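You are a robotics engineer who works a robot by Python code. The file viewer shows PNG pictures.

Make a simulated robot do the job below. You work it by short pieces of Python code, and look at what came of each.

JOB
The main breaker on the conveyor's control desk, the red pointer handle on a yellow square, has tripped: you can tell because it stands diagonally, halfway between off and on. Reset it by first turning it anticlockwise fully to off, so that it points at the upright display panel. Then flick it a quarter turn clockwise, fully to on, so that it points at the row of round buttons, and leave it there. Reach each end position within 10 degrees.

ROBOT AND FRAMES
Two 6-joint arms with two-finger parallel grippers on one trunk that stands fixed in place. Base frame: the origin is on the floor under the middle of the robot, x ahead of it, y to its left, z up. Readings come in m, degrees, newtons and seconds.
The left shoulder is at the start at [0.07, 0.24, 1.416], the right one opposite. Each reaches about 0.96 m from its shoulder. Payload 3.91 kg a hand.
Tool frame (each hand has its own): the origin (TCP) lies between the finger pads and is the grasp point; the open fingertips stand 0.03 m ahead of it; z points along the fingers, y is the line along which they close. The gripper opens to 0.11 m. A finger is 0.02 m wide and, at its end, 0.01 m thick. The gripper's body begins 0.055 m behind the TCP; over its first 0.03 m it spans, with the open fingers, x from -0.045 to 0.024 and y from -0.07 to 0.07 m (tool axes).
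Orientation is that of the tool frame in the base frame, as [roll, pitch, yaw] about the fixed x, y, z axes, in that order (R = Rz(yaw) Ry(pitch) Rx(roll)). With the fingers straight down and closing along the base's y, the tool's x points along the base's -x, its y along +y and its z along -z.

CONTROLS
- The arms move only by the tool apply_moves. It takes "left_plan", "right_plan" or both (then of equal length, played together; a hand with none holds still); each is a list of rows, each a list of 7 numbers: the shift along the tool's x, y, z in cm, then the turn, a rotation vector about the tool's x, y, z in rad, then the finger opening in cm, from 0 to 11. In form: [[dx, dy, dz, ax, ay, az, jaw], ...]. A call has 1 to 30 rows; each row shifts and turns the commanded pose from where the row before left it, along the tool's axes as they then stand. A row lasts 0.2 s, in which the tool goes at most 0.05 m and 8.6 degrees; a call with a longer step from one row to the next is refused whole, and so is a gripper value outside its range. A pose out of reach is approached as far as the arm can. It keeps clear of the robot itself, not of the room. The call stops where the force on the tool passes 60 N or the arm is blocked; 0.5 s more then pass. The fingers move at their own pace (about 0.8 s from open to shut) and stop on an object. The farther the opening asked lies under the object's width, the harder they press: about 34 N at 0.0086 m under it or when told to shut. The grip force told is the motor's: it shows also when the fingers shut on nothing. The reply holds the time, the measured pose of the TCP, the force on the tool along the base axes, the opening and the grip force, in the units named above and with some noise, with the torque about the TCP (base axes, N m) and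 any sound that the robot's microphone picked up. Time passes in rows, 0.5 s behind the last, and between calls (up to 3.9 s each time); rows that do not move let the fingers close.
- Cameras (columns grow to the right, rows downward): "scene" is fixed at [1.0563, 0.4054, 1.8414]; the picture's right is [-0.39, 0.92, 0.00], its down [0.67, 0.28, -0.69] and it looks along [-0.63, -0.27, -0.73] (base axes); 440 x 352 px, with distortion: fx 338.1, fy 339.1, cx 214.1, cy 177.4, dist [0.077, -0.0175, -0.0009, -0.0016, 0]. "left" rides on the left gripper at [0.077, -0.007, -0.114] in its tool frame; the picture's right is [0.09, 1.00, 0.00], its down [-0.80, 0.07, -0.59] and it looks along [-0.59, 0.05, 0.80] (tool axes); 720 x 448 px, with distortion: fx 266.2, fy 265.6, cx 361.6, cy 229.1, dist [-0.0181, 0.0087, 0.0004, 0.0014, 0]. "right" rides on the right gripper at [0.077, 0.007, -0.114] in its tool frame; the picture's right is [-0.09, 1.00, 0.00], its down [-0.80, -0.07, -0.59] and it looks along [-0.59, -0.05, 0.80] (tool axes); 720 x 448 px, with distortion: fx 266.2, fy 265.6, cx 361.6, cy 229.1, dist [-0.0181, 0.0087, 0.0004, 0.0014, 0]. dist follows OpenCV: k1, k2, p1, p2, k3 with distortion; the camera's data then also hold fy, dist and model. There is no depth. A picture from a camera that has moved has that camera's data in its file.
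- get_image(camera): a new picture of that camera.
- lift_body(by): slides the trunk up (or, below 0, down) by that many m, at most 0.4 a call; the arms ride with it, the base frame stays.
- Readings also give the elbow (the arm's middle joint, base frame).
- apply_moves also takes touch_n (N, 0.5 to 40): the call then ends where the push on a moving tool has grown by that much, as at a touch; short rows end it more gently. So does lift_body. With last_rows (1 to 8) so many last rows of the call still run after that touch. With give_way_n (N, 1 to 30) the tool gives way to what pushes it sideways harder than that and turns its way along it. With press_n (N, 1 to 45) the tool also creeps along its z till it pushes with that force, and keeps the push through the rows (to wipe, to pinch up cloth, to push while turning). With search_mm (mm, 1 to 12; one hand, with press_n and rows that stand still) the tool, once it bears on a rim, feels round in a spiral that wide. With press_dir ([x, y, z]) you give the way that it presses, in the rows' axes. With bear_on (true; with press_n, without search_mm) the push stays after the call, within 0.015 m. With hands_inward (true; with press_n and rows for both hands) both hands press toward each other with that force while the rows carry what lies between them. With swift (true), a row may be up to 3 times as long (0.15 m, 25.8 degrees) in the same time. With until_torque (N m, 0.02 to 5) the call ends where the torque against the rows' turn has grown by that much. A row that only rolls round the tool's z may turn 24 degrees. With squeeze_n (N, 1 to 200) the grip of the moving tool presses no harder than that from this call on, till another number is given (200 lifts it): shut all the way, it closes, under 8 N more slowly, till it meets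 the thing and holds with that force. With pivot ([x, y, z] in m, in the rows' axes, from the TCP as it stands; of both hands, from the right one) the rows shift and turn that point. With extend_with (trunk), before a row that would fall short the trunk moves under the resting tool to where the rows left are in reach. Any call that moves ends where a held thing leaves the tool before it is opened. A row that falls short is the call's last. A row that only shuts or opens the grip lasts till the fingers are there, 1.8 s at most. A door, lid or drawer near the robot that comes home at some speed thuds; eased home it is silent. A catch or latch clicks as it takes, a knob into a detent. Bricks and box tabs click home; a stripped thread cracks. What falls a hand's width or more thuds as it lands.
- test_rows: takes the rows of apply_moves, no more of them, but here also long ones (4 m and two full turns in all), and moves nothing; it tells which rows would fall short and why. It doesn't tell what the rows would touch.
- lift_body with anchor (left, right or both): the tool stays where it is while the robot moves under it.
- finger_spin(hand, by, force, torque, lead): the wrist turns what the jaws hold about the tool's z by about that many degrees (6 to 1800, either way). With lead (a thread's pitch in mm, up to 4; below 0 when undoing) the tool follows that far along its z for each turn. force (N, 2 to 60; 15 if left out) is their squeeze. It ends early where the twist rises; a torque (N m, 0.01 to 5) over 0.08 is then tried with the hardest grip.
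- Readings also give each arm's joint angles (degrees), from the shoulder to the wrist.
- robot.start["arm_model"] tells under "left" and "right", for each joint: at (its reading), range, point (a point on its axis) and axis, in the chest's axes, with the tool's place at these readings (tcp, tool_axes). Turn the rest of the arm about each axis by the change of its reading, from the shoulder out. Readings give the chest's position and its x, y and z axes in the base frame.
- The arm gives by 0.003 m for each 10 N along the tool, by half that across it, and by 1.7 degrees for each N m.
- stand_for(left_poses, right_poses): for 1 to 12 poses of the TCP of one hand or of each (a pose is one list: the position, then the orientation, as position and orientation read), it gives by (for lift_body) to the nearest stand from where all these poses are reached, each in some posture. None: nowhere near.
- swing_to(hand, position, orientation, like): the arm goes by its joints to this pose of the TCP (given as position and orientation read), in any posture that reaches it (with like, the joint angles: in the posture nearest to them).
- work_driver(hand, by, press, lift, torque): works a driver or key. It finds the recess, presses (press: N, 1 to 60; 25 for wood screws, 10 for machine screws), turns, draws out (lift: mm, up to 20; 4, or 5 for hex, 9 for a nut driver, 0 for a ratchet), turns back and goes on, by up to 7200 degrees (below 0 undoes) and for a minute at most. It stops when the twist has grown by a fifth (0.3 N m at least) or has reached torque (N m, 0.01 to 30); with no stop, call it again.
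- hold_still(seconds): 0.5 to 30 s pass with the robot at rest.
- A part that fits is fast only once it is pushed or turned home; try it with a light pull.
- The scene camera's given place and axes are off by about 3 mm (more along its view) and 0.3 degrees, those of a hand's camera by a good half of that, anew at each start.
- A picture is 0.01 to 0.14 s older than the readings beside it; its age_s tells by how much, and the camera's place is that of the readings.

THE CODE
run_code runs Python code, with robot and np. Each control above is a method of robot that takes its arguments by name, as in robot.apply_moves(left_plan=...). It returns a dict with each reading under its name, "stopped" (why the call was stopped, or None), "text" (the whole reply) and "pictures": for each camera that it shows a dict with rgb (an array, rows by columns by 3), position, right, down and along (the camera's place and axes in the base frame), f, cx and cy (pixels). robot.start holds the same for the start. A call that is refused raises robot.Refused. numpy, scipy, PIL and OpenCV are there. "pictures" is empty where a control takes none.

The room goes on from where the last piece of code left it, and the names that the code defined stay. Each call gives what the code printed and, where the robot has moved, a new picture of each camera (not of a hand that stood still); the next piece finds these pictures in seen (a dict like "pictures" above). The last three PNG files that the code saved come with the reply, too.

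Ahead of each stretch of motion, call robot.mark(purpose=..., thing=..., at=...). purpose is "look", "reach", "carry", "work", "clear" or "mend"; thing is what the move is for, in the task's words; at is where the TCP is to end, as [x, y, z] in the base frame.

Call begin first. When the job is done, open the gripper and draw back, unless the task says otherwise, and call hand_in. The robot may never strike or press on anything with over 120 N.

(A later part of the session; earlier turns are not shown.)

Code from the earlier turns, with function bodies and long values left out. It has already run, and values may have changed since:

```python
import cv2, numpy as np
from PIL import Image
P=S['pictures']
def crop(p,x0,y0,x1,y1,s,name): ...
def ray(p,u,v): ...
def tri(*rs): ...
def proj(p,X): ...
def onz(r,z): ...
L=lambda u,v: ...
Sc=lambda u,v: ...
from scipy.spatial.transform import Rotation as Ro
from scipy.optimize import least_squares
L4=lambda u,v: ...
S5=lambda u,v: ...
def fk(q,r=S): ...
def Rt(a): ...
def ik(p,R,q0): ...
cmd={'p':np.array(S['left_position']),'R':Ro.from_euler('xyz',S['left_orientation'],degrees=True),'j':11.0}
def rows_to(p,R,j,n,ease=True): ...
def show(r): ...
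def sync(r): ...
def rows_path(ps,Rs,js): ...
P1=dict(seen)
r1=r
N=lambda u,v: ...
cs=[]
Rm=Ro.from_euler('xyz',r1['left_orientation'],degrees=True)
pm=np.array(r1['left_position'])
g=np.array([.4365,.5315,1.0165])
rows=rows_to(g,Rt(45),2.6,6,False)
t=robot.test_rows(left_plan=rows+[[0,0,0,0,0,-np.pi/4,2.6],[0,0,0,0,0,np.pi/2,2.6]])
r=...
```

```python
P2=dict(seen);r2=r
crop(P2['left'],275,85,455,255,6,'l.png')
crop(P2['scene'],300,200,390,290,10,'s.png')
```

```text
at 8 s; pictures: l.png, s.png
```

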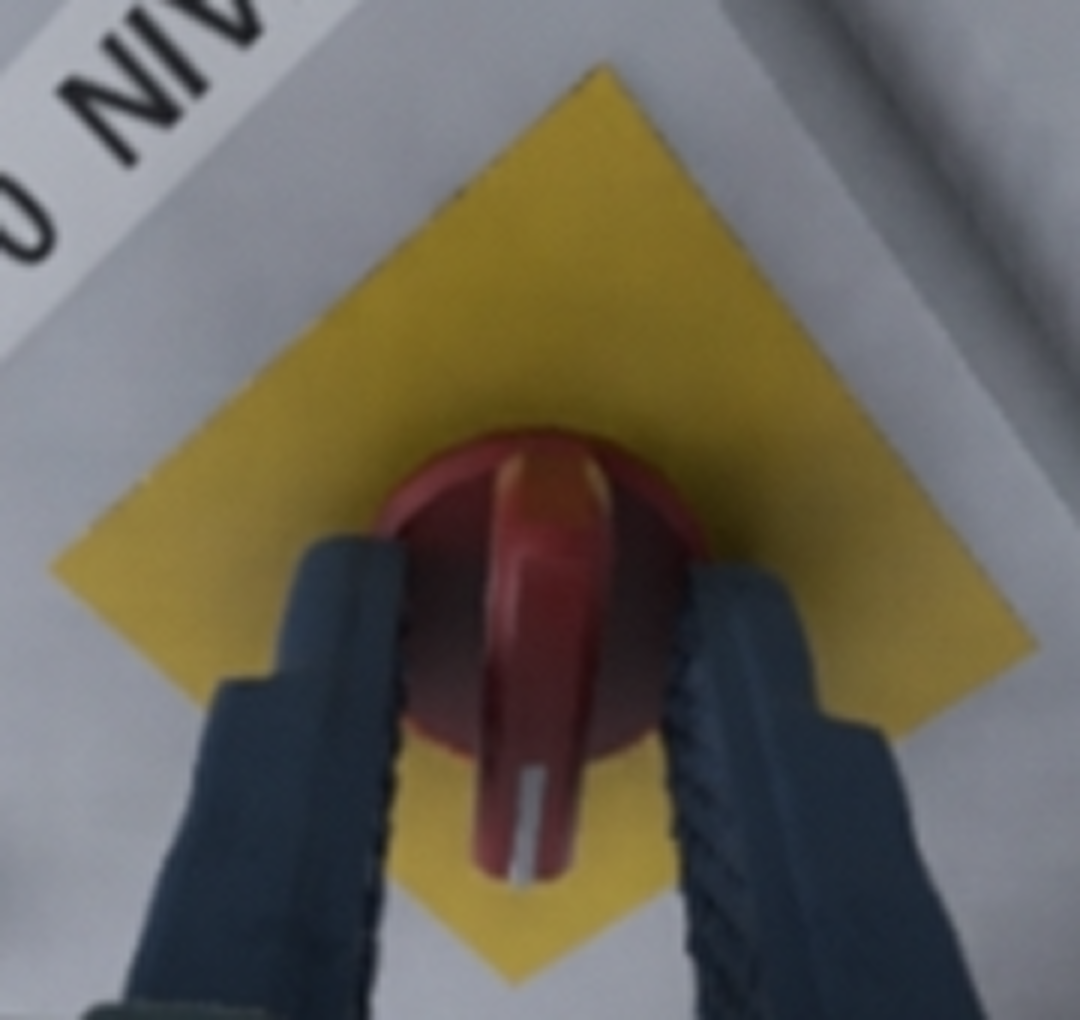

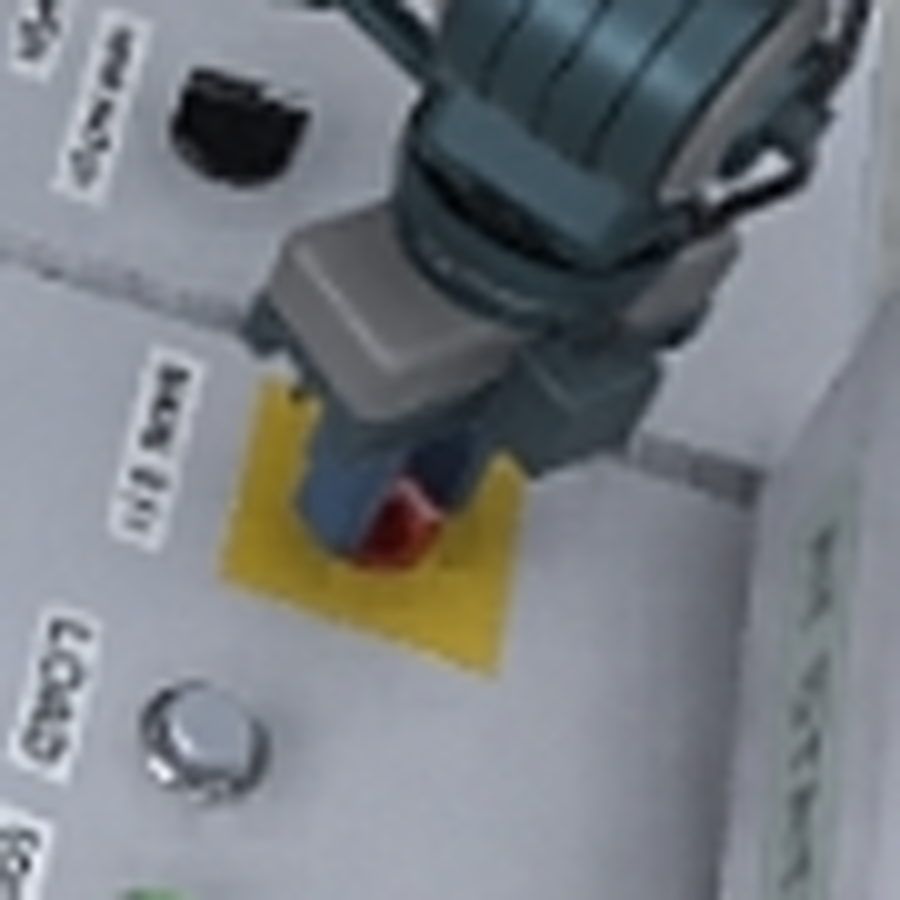

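```python
M=lambda u,v:ray(P2['left'],275+(u+.5)/6-.5,85+(v+.5)/6-.5)
cs=[]
for n,a,b,c,d in [('c1',(228,178),(258,200),(587,58),(605,61)),('c2',(782,235),(690,340),(1008,626),(1043,648)),('c3',(660,768),(637,688),(512,982),(515,990)),('c4',(157,720),(190,522),(68,546),(47,570)),('white tip',(540,650),(535,428),(515,835),(521,884)),('white in',(483,572),(480,372),(525,712),(534,766))]:
    X,e=tri(L(*a),Sc(*b),N(*c),M(*d));print(n,X,np.round(e,4),tri(L(*a),N(*c),M(*d))[0],tri(N(*c),M(*d))[0])
for z in (.975,.98,.985,.988):
    pts=np.array([onz(M(*c),z) for c in [(378,525),(440,458),(545,425),(640,458),(708,545),(410,725),(470,762),(595,763),(655,735)]])
    f=least_squares(lambda v:np.linalg.norm(pts[:,:2]-v[:2],axis=1)-v[2],[.43,.53,.02]);print(z,f.x,f.fun)
def disp(p):
    xs=np.linspace(.40,.80,1000);zs=np.linspace(1.09,1.0,225)
    X,Z=np.meshgrid(xs,zs);uv=proj(p,np.stack([X.ravel(),np.full(X.size,.631),Z.ravel()],1)).reshape(*X.shape,2).astype(np.float32)
    return cv2.remap(p['rgb'],uv[...,0],uv[...,1],cv2.INTER_CUBIC)
pn=robot.get_image(camera='scene');print(pn['text'])
Image.fromarray(np.vstack([disp(P['scene']),disp(P1['scene']),disp(P2['scene']),disp(pn['pictures']['scene'])])).save('d.png')
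```

```text
c1 [0.3978 0.4954 0.9727] [0.0004 0.003  0.0005 0.0022] [0.3969 0.4955 0.9803] [0.3944 0.4906 1.0187]
c2 [0.3978 0.5716 0.9764] [0.0006 0.0033 0.001  0.0029] [0.3963 0.5684 0.9856] [0.396  0.5647 0.9921]
c3 [0.4736 0.572  0.9764] [0.0012 0.0033 0.0009 0.0028] [0.469  0.5686 0.9862] [0.4681 0.5675 0.9881]
c4 [0.4732 0.4954 0.9763] [0.0014 0.0026 0.0002 0.0021] [0.4672 0.4946 0.9898] [0.4677 0.4948 0.9887]
white tip [0.4486 0.5441 1.0042] [0.0009 0.003  0.0009 0.0024] [0.445  0.5416 1.013 ] [0.445  0.5415 1.0132]
white in [0.4393 0.5346 1.0021] [0.0008 0.0035 0.0009 0.0029] [0.4352 0.5317 1.0139] [0.4343 0.5305 1.0165]
0.975 [0.4377 0.5361 0.0207] [-0.0006  0.      0.0008  0.0001 -0.0007 -0.0001  0.0003  0.      0.0001]
0.98 [0.4361 0.5341 0.02  ] [-0.0006  0.      0.0008  0.0001 -0.0007 -0.0001  0.0003  0.      0.0001]
0.985 [0.4345 0.5321 0.0194] [-0.0006  0.      0.0008  0.0001 -0.0007 -0.0001  0.0003  0.      0.0001]
0.988 [0.4335 0.5309 0.019 ] [-0.0006  0.      0.0008  0.0001 -0.0007 -0.0001  0.0003  0.      0.0001]
taken
at 8 s; pictures: d.png
```

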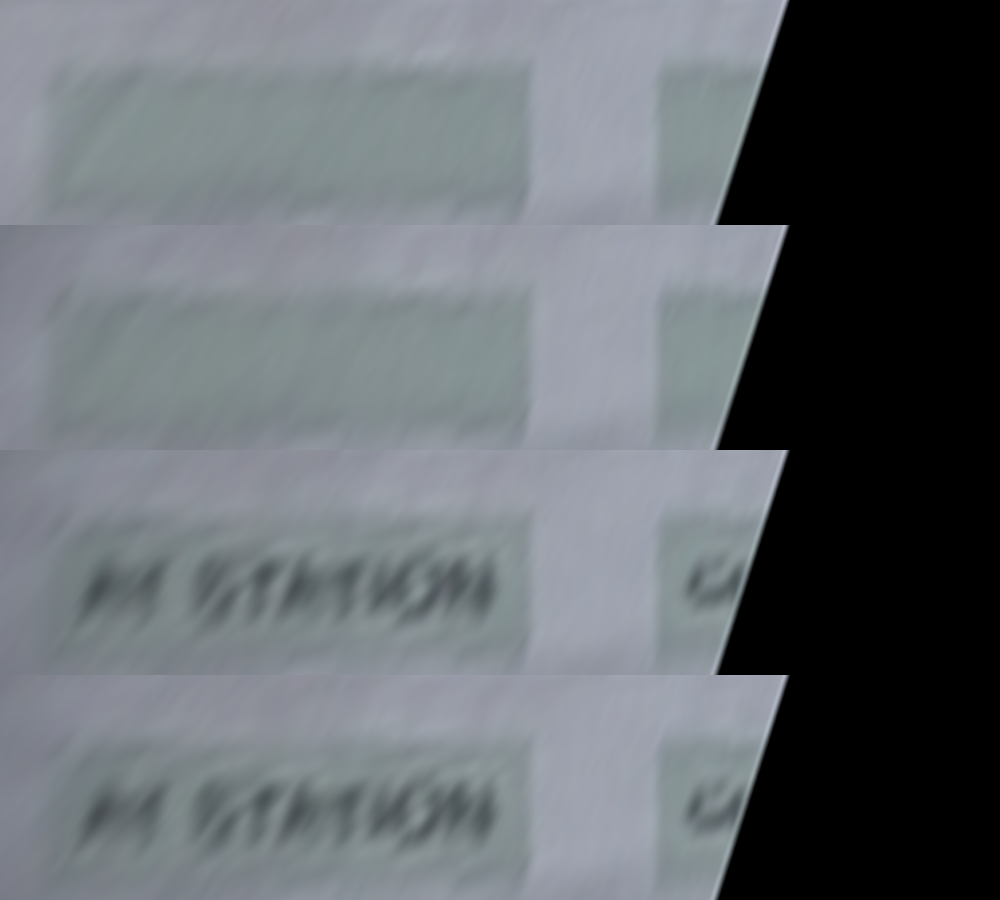

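```python
robot.mark(purpose='reach',thing='main breaker handle',at=[.435,.5313,1.0194])
r=robot.apply_moves(left_plan=[[-.1,0,-.15,0,0,0,1.8],[0,0,0,0,0,0,0]]);show(r)
```

```text
t: 9.1
left_position: [0.4367, 0.5312, 1.0197]
left_orientation: [-180.0, -0.3, -134.8]
left_contact_force: [-0.2, -0.1, 0.0]
left_wrist_torque: [-0.18, 0.27, -0.08]
left_grip_width: 0.0096
left_finger_force: 34.3
left_joint angles: [-55.4, 122.2, 0.0, 103.9, 101.6, -29.3, 69.5]
left_elbow: [0.2597, 0.5865, 1.5246]
left joints allow a turn about the tool's z of: [240.0, -100.0]
trunk travel left (down, up): [-0.912, 0.028]
chest position: [0.0048, 0.0021, 1.4168]
chest axes: [[1.0, 0.0, -0.0033], [0.0, 1.0, -0.0016], [0.0033, 0.0016, 1.0]]
at 9 s; pictures: scene, left
```

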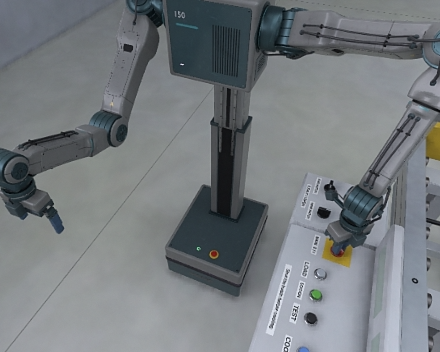

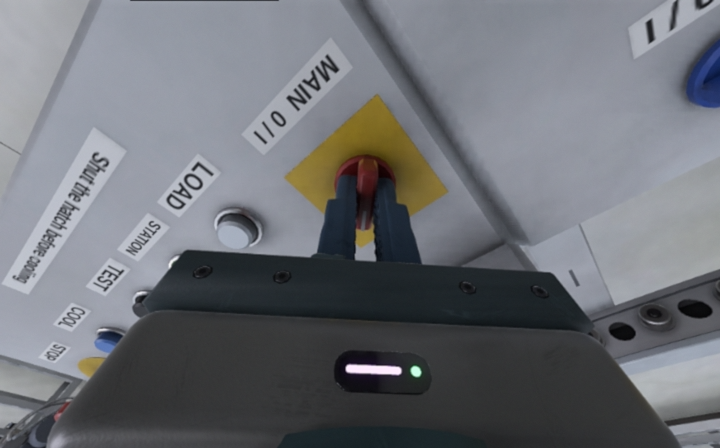

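```python
robot.mark(purpose='work',thing='main breaker handle: anticlockwise to off',at=r['left_position'])
steps=[4,7,8,8,7,5,3,2,1]
r=robot.apply_moves(left_plan=[[0,0,0,0,0,-float(np.radians(a)),0] for a in steps],until_torque=0.8);show(r)
def top(p,z,c=(.435,.532),h=.06,n=720):
    xs=np.linspace(c[0]-h,c[0]+h,n);ys=np.linspace(c[1]+h,c[1]-h,n)
    X,Y=np.meshgrid(xs,ys);uv=proj(p,np.stack([X.ravel(),Y.ravel(),np.full(X.size,z)],1)).reshape(n,n,2).astype(np.float32)
    return cv2.remap(p['rgb'],uv[...,0],uv[...,1],cv2.INTER_CUBIC)
p=robot.get_image(camera='left')['pictures']['left']
Image.fromarray(top(p,1.008)).save('t.png')
```

```text
t: 11.2
left_position: [0.4358, 0.5322, 1.0198]
left_orientation: [180.0, -0.3, -90.1]
left_contact_force: [-4.6, 3.0, 0.4]
left_wrist_torque: [0.13, -0.07, -0.05]
left_grip_width: 0.0096
left_finger_force: 33.9
left_joint angles: [-55.4, 122.1, 0.0, 103.9, 101.5, -29.2, 114.3]
left_elbow: [0.2597, 0.5865, 1.5246]
left joints allow a turn about the tool's z of: [280.0, -60.0]
trunk travel left (down, up): [-0.912, 0.028]
chest position: [0.0018, 0.0023, 1.4156]
chest axes: [[1.0, 0.0001, -0.0023], [-0.0001, 1.0, -0.0021], [0.0023, 0.0021, 1.0]]
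heard: click
at 11 s; pictures: scene, left, t.png
```

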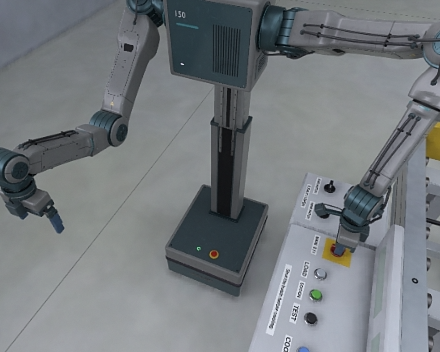

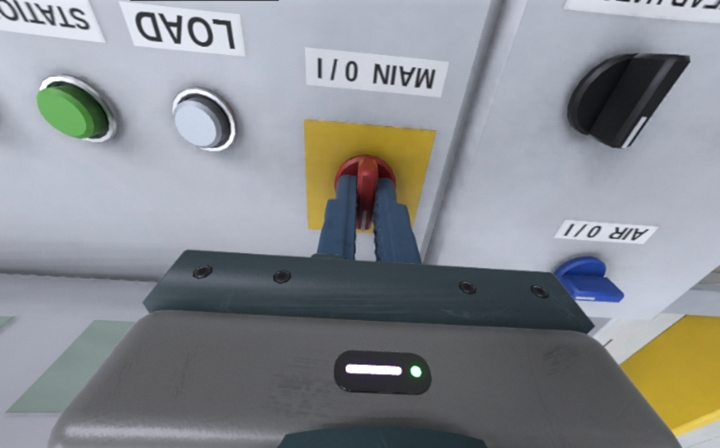

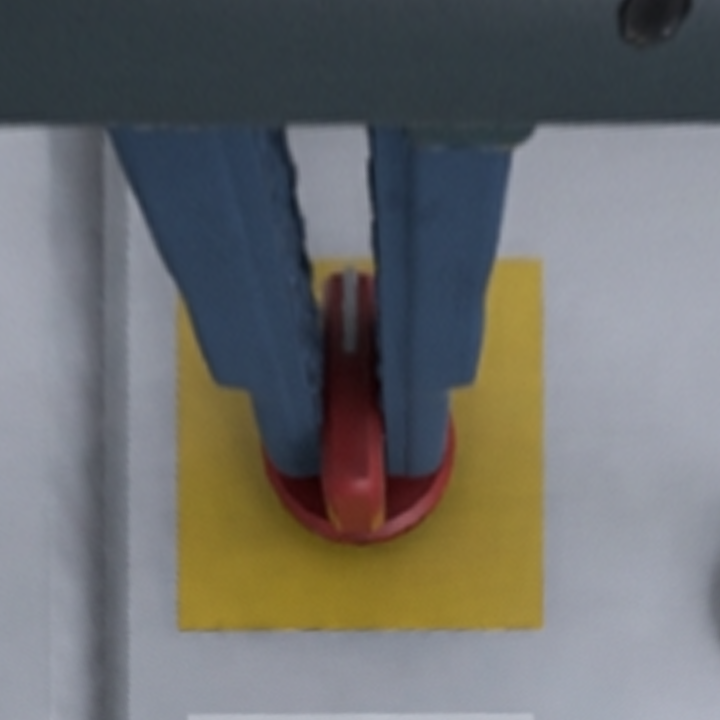

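```python
robot.mark(purpose='work',thing='main breaker handle: quarter turn clockwise to on',at=r['left_position'])
steps=[19,23.5,23.5,18,6]
r=robot.apply_moves(left_plan=[[0,0,0,0,0,float(np.radians(a)),0] for a in steps],until_torque=0.8);show(r)
p=robot.get_image(camera='left')['pictures']['left']
Image.fromarray(top(p,1.008)).save('t.png')
```

```text
t: 12.7
left_position: [0.4364, 0.5299, 1.0192]
left_orientation: [-179.9, -0.3, 179.9]
left_contact_force: [0.4, -6.4, 0.1]
left_wrist_torque: [-0.06, 0.15, 0.0]
left_grip_width: 0.0096
left_finger_force: 33.5
left_joint angles: [-55.5, 122.3, 0.0, 103.9, 101.4, -29.2, 24.5]
left_elbow: [0.2605, 0.586, 1.5266]
left joints allow a turn about the tool's z of: [190.0, -150.0]
trunk travel left (down, up): [-0.912, 0.028]
chest position: [0.0058, 0.0002, 1.415]
chest axes: [[1.0, -0.0001, -0.0038], [0.0001, 1.0, -0.0006], [0.0038, 0.0006, 1.0]]
heard: click
at 13 s; pictures: scene, left, t.png
```

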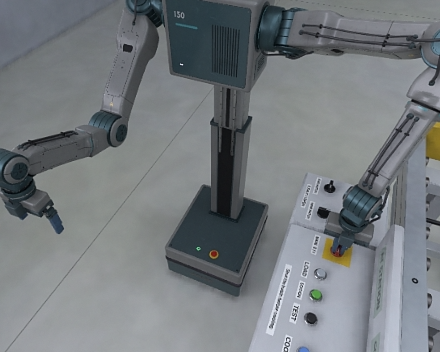

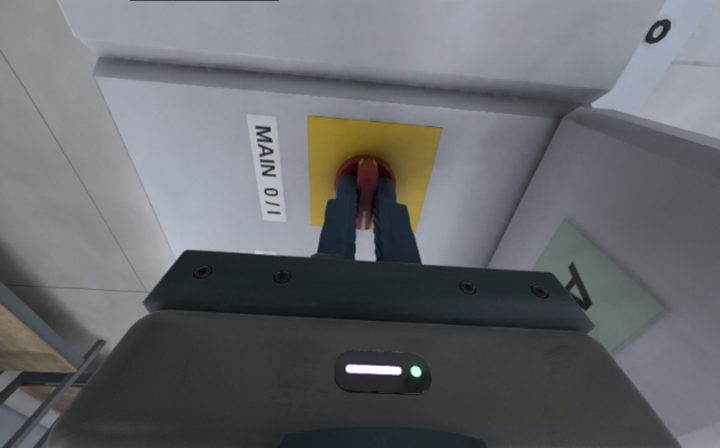

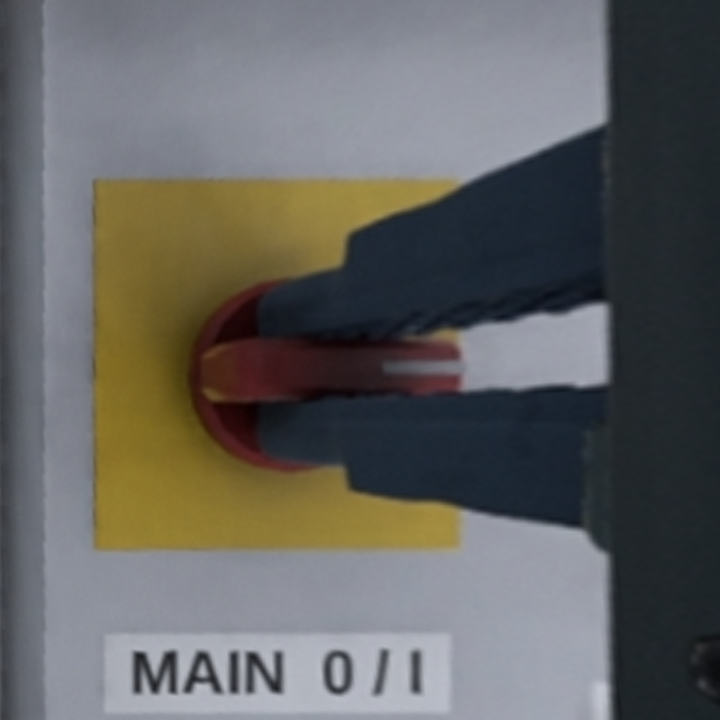

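```python
rows=[[0,0,0,0,0,0,3.5],[0,0,-1.5,0,0,0,4.2],[0,-.3,-3,0,0,0,5],[0,-1,-3.5,0,0,0,6],[0,-1.1,-3,0,0,0,7],[0,-.6,-1.5,0,0,0,8]]
t=robot.test_rows(left_plan=rows);print(t['text'])
if 'fall short' not in t['text']:
    robot.mark(purpose='clear',thing='main breaker handle',at=[.436,.501,1.144])
    r=robot.apply_moves(left_plan=rows);show(r)
    p=robot.get_image(camera='left')['pictures']['left']
    Image.fromarray(top(p,1.008)).save('t.png')
    s=robot.get_image(camera='scene')['pictures']['scene']
    Image.fromarray(cv2.resize(np.hstack([P['scene']['rgb'][160:,260:410],s['rgb'][160:,260:410]]),None,fx=4,fy=4,interpolation=cv2.INTER_CUBIC)).save('s.png')
```

```text
every row is in reach
t: 15.7
left_position: [0.4371, 0.5001, 1.1453]
left_orientation: [-179.9, 0.1, 179.9]
left_contact_force: [0.0, -0.1, -0.1]
left_wrist_torque: [0.01, 0.0, -0.01]
left_grip_width: 0.08
left_finger_force: 0.1
left_joint angles: [-28.4, 111.7, 0.0, 114.4, 96.9, -55.3, 27.9]
left_elbow: [0.1614, 0.6205, 1.5422]
left joints allow a turn about the tool's z of: [200.0, -140.0]
trunk travel left (down, up): [-0.912, 0.028]
chest position: [0.0044, 0.0018, 1.4163]
chest axes: [[1.0, 0.0, -0.0031], [0.0, 1.0, -0.0012], [0.0031, 0.0012, 1.0]]
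at 16 s; pictures: scene, left, t.png, s.png
```

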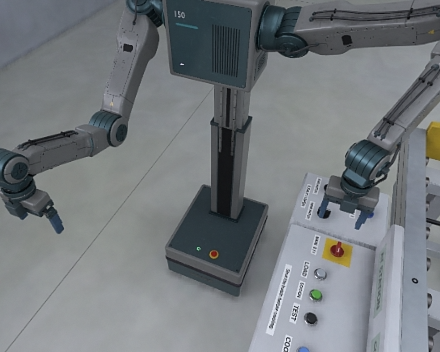

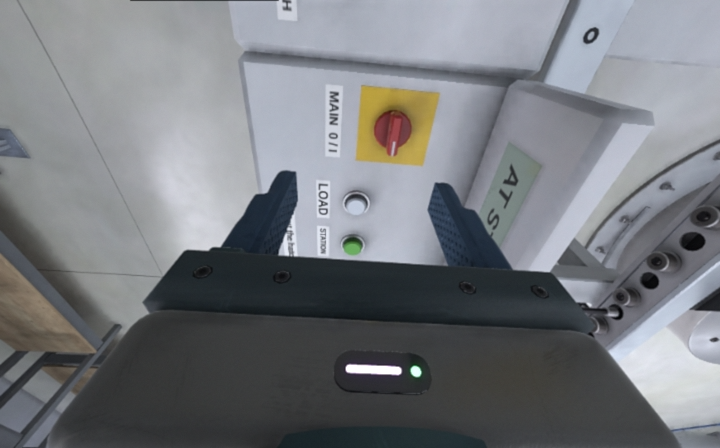

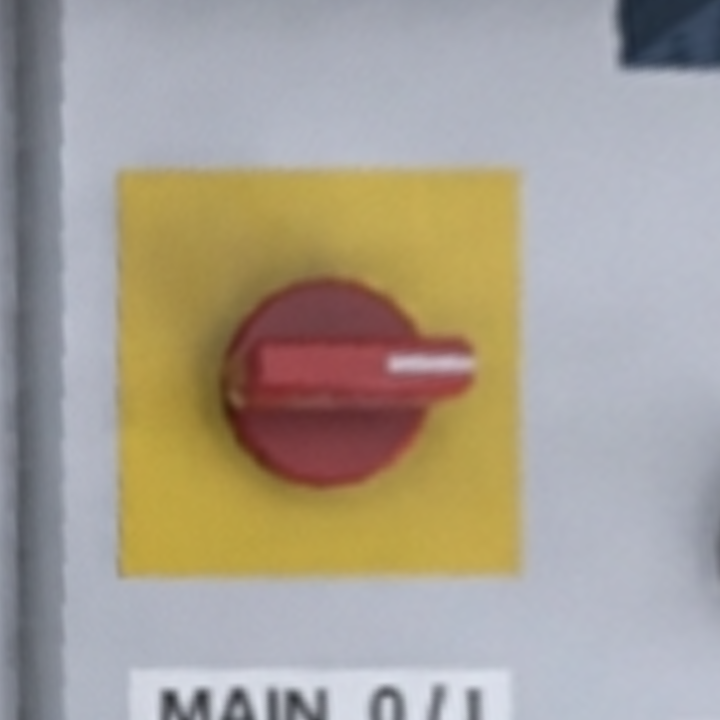

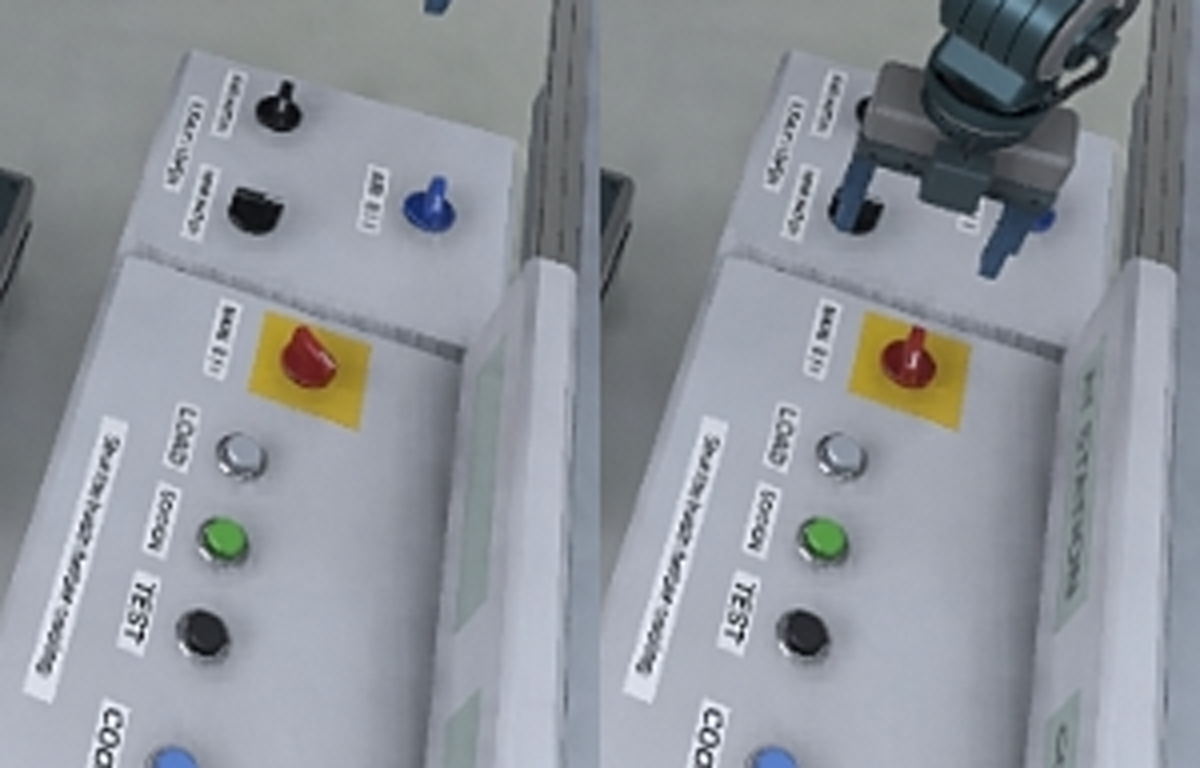

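Request:
hand_in()

```text
Handed in.
```

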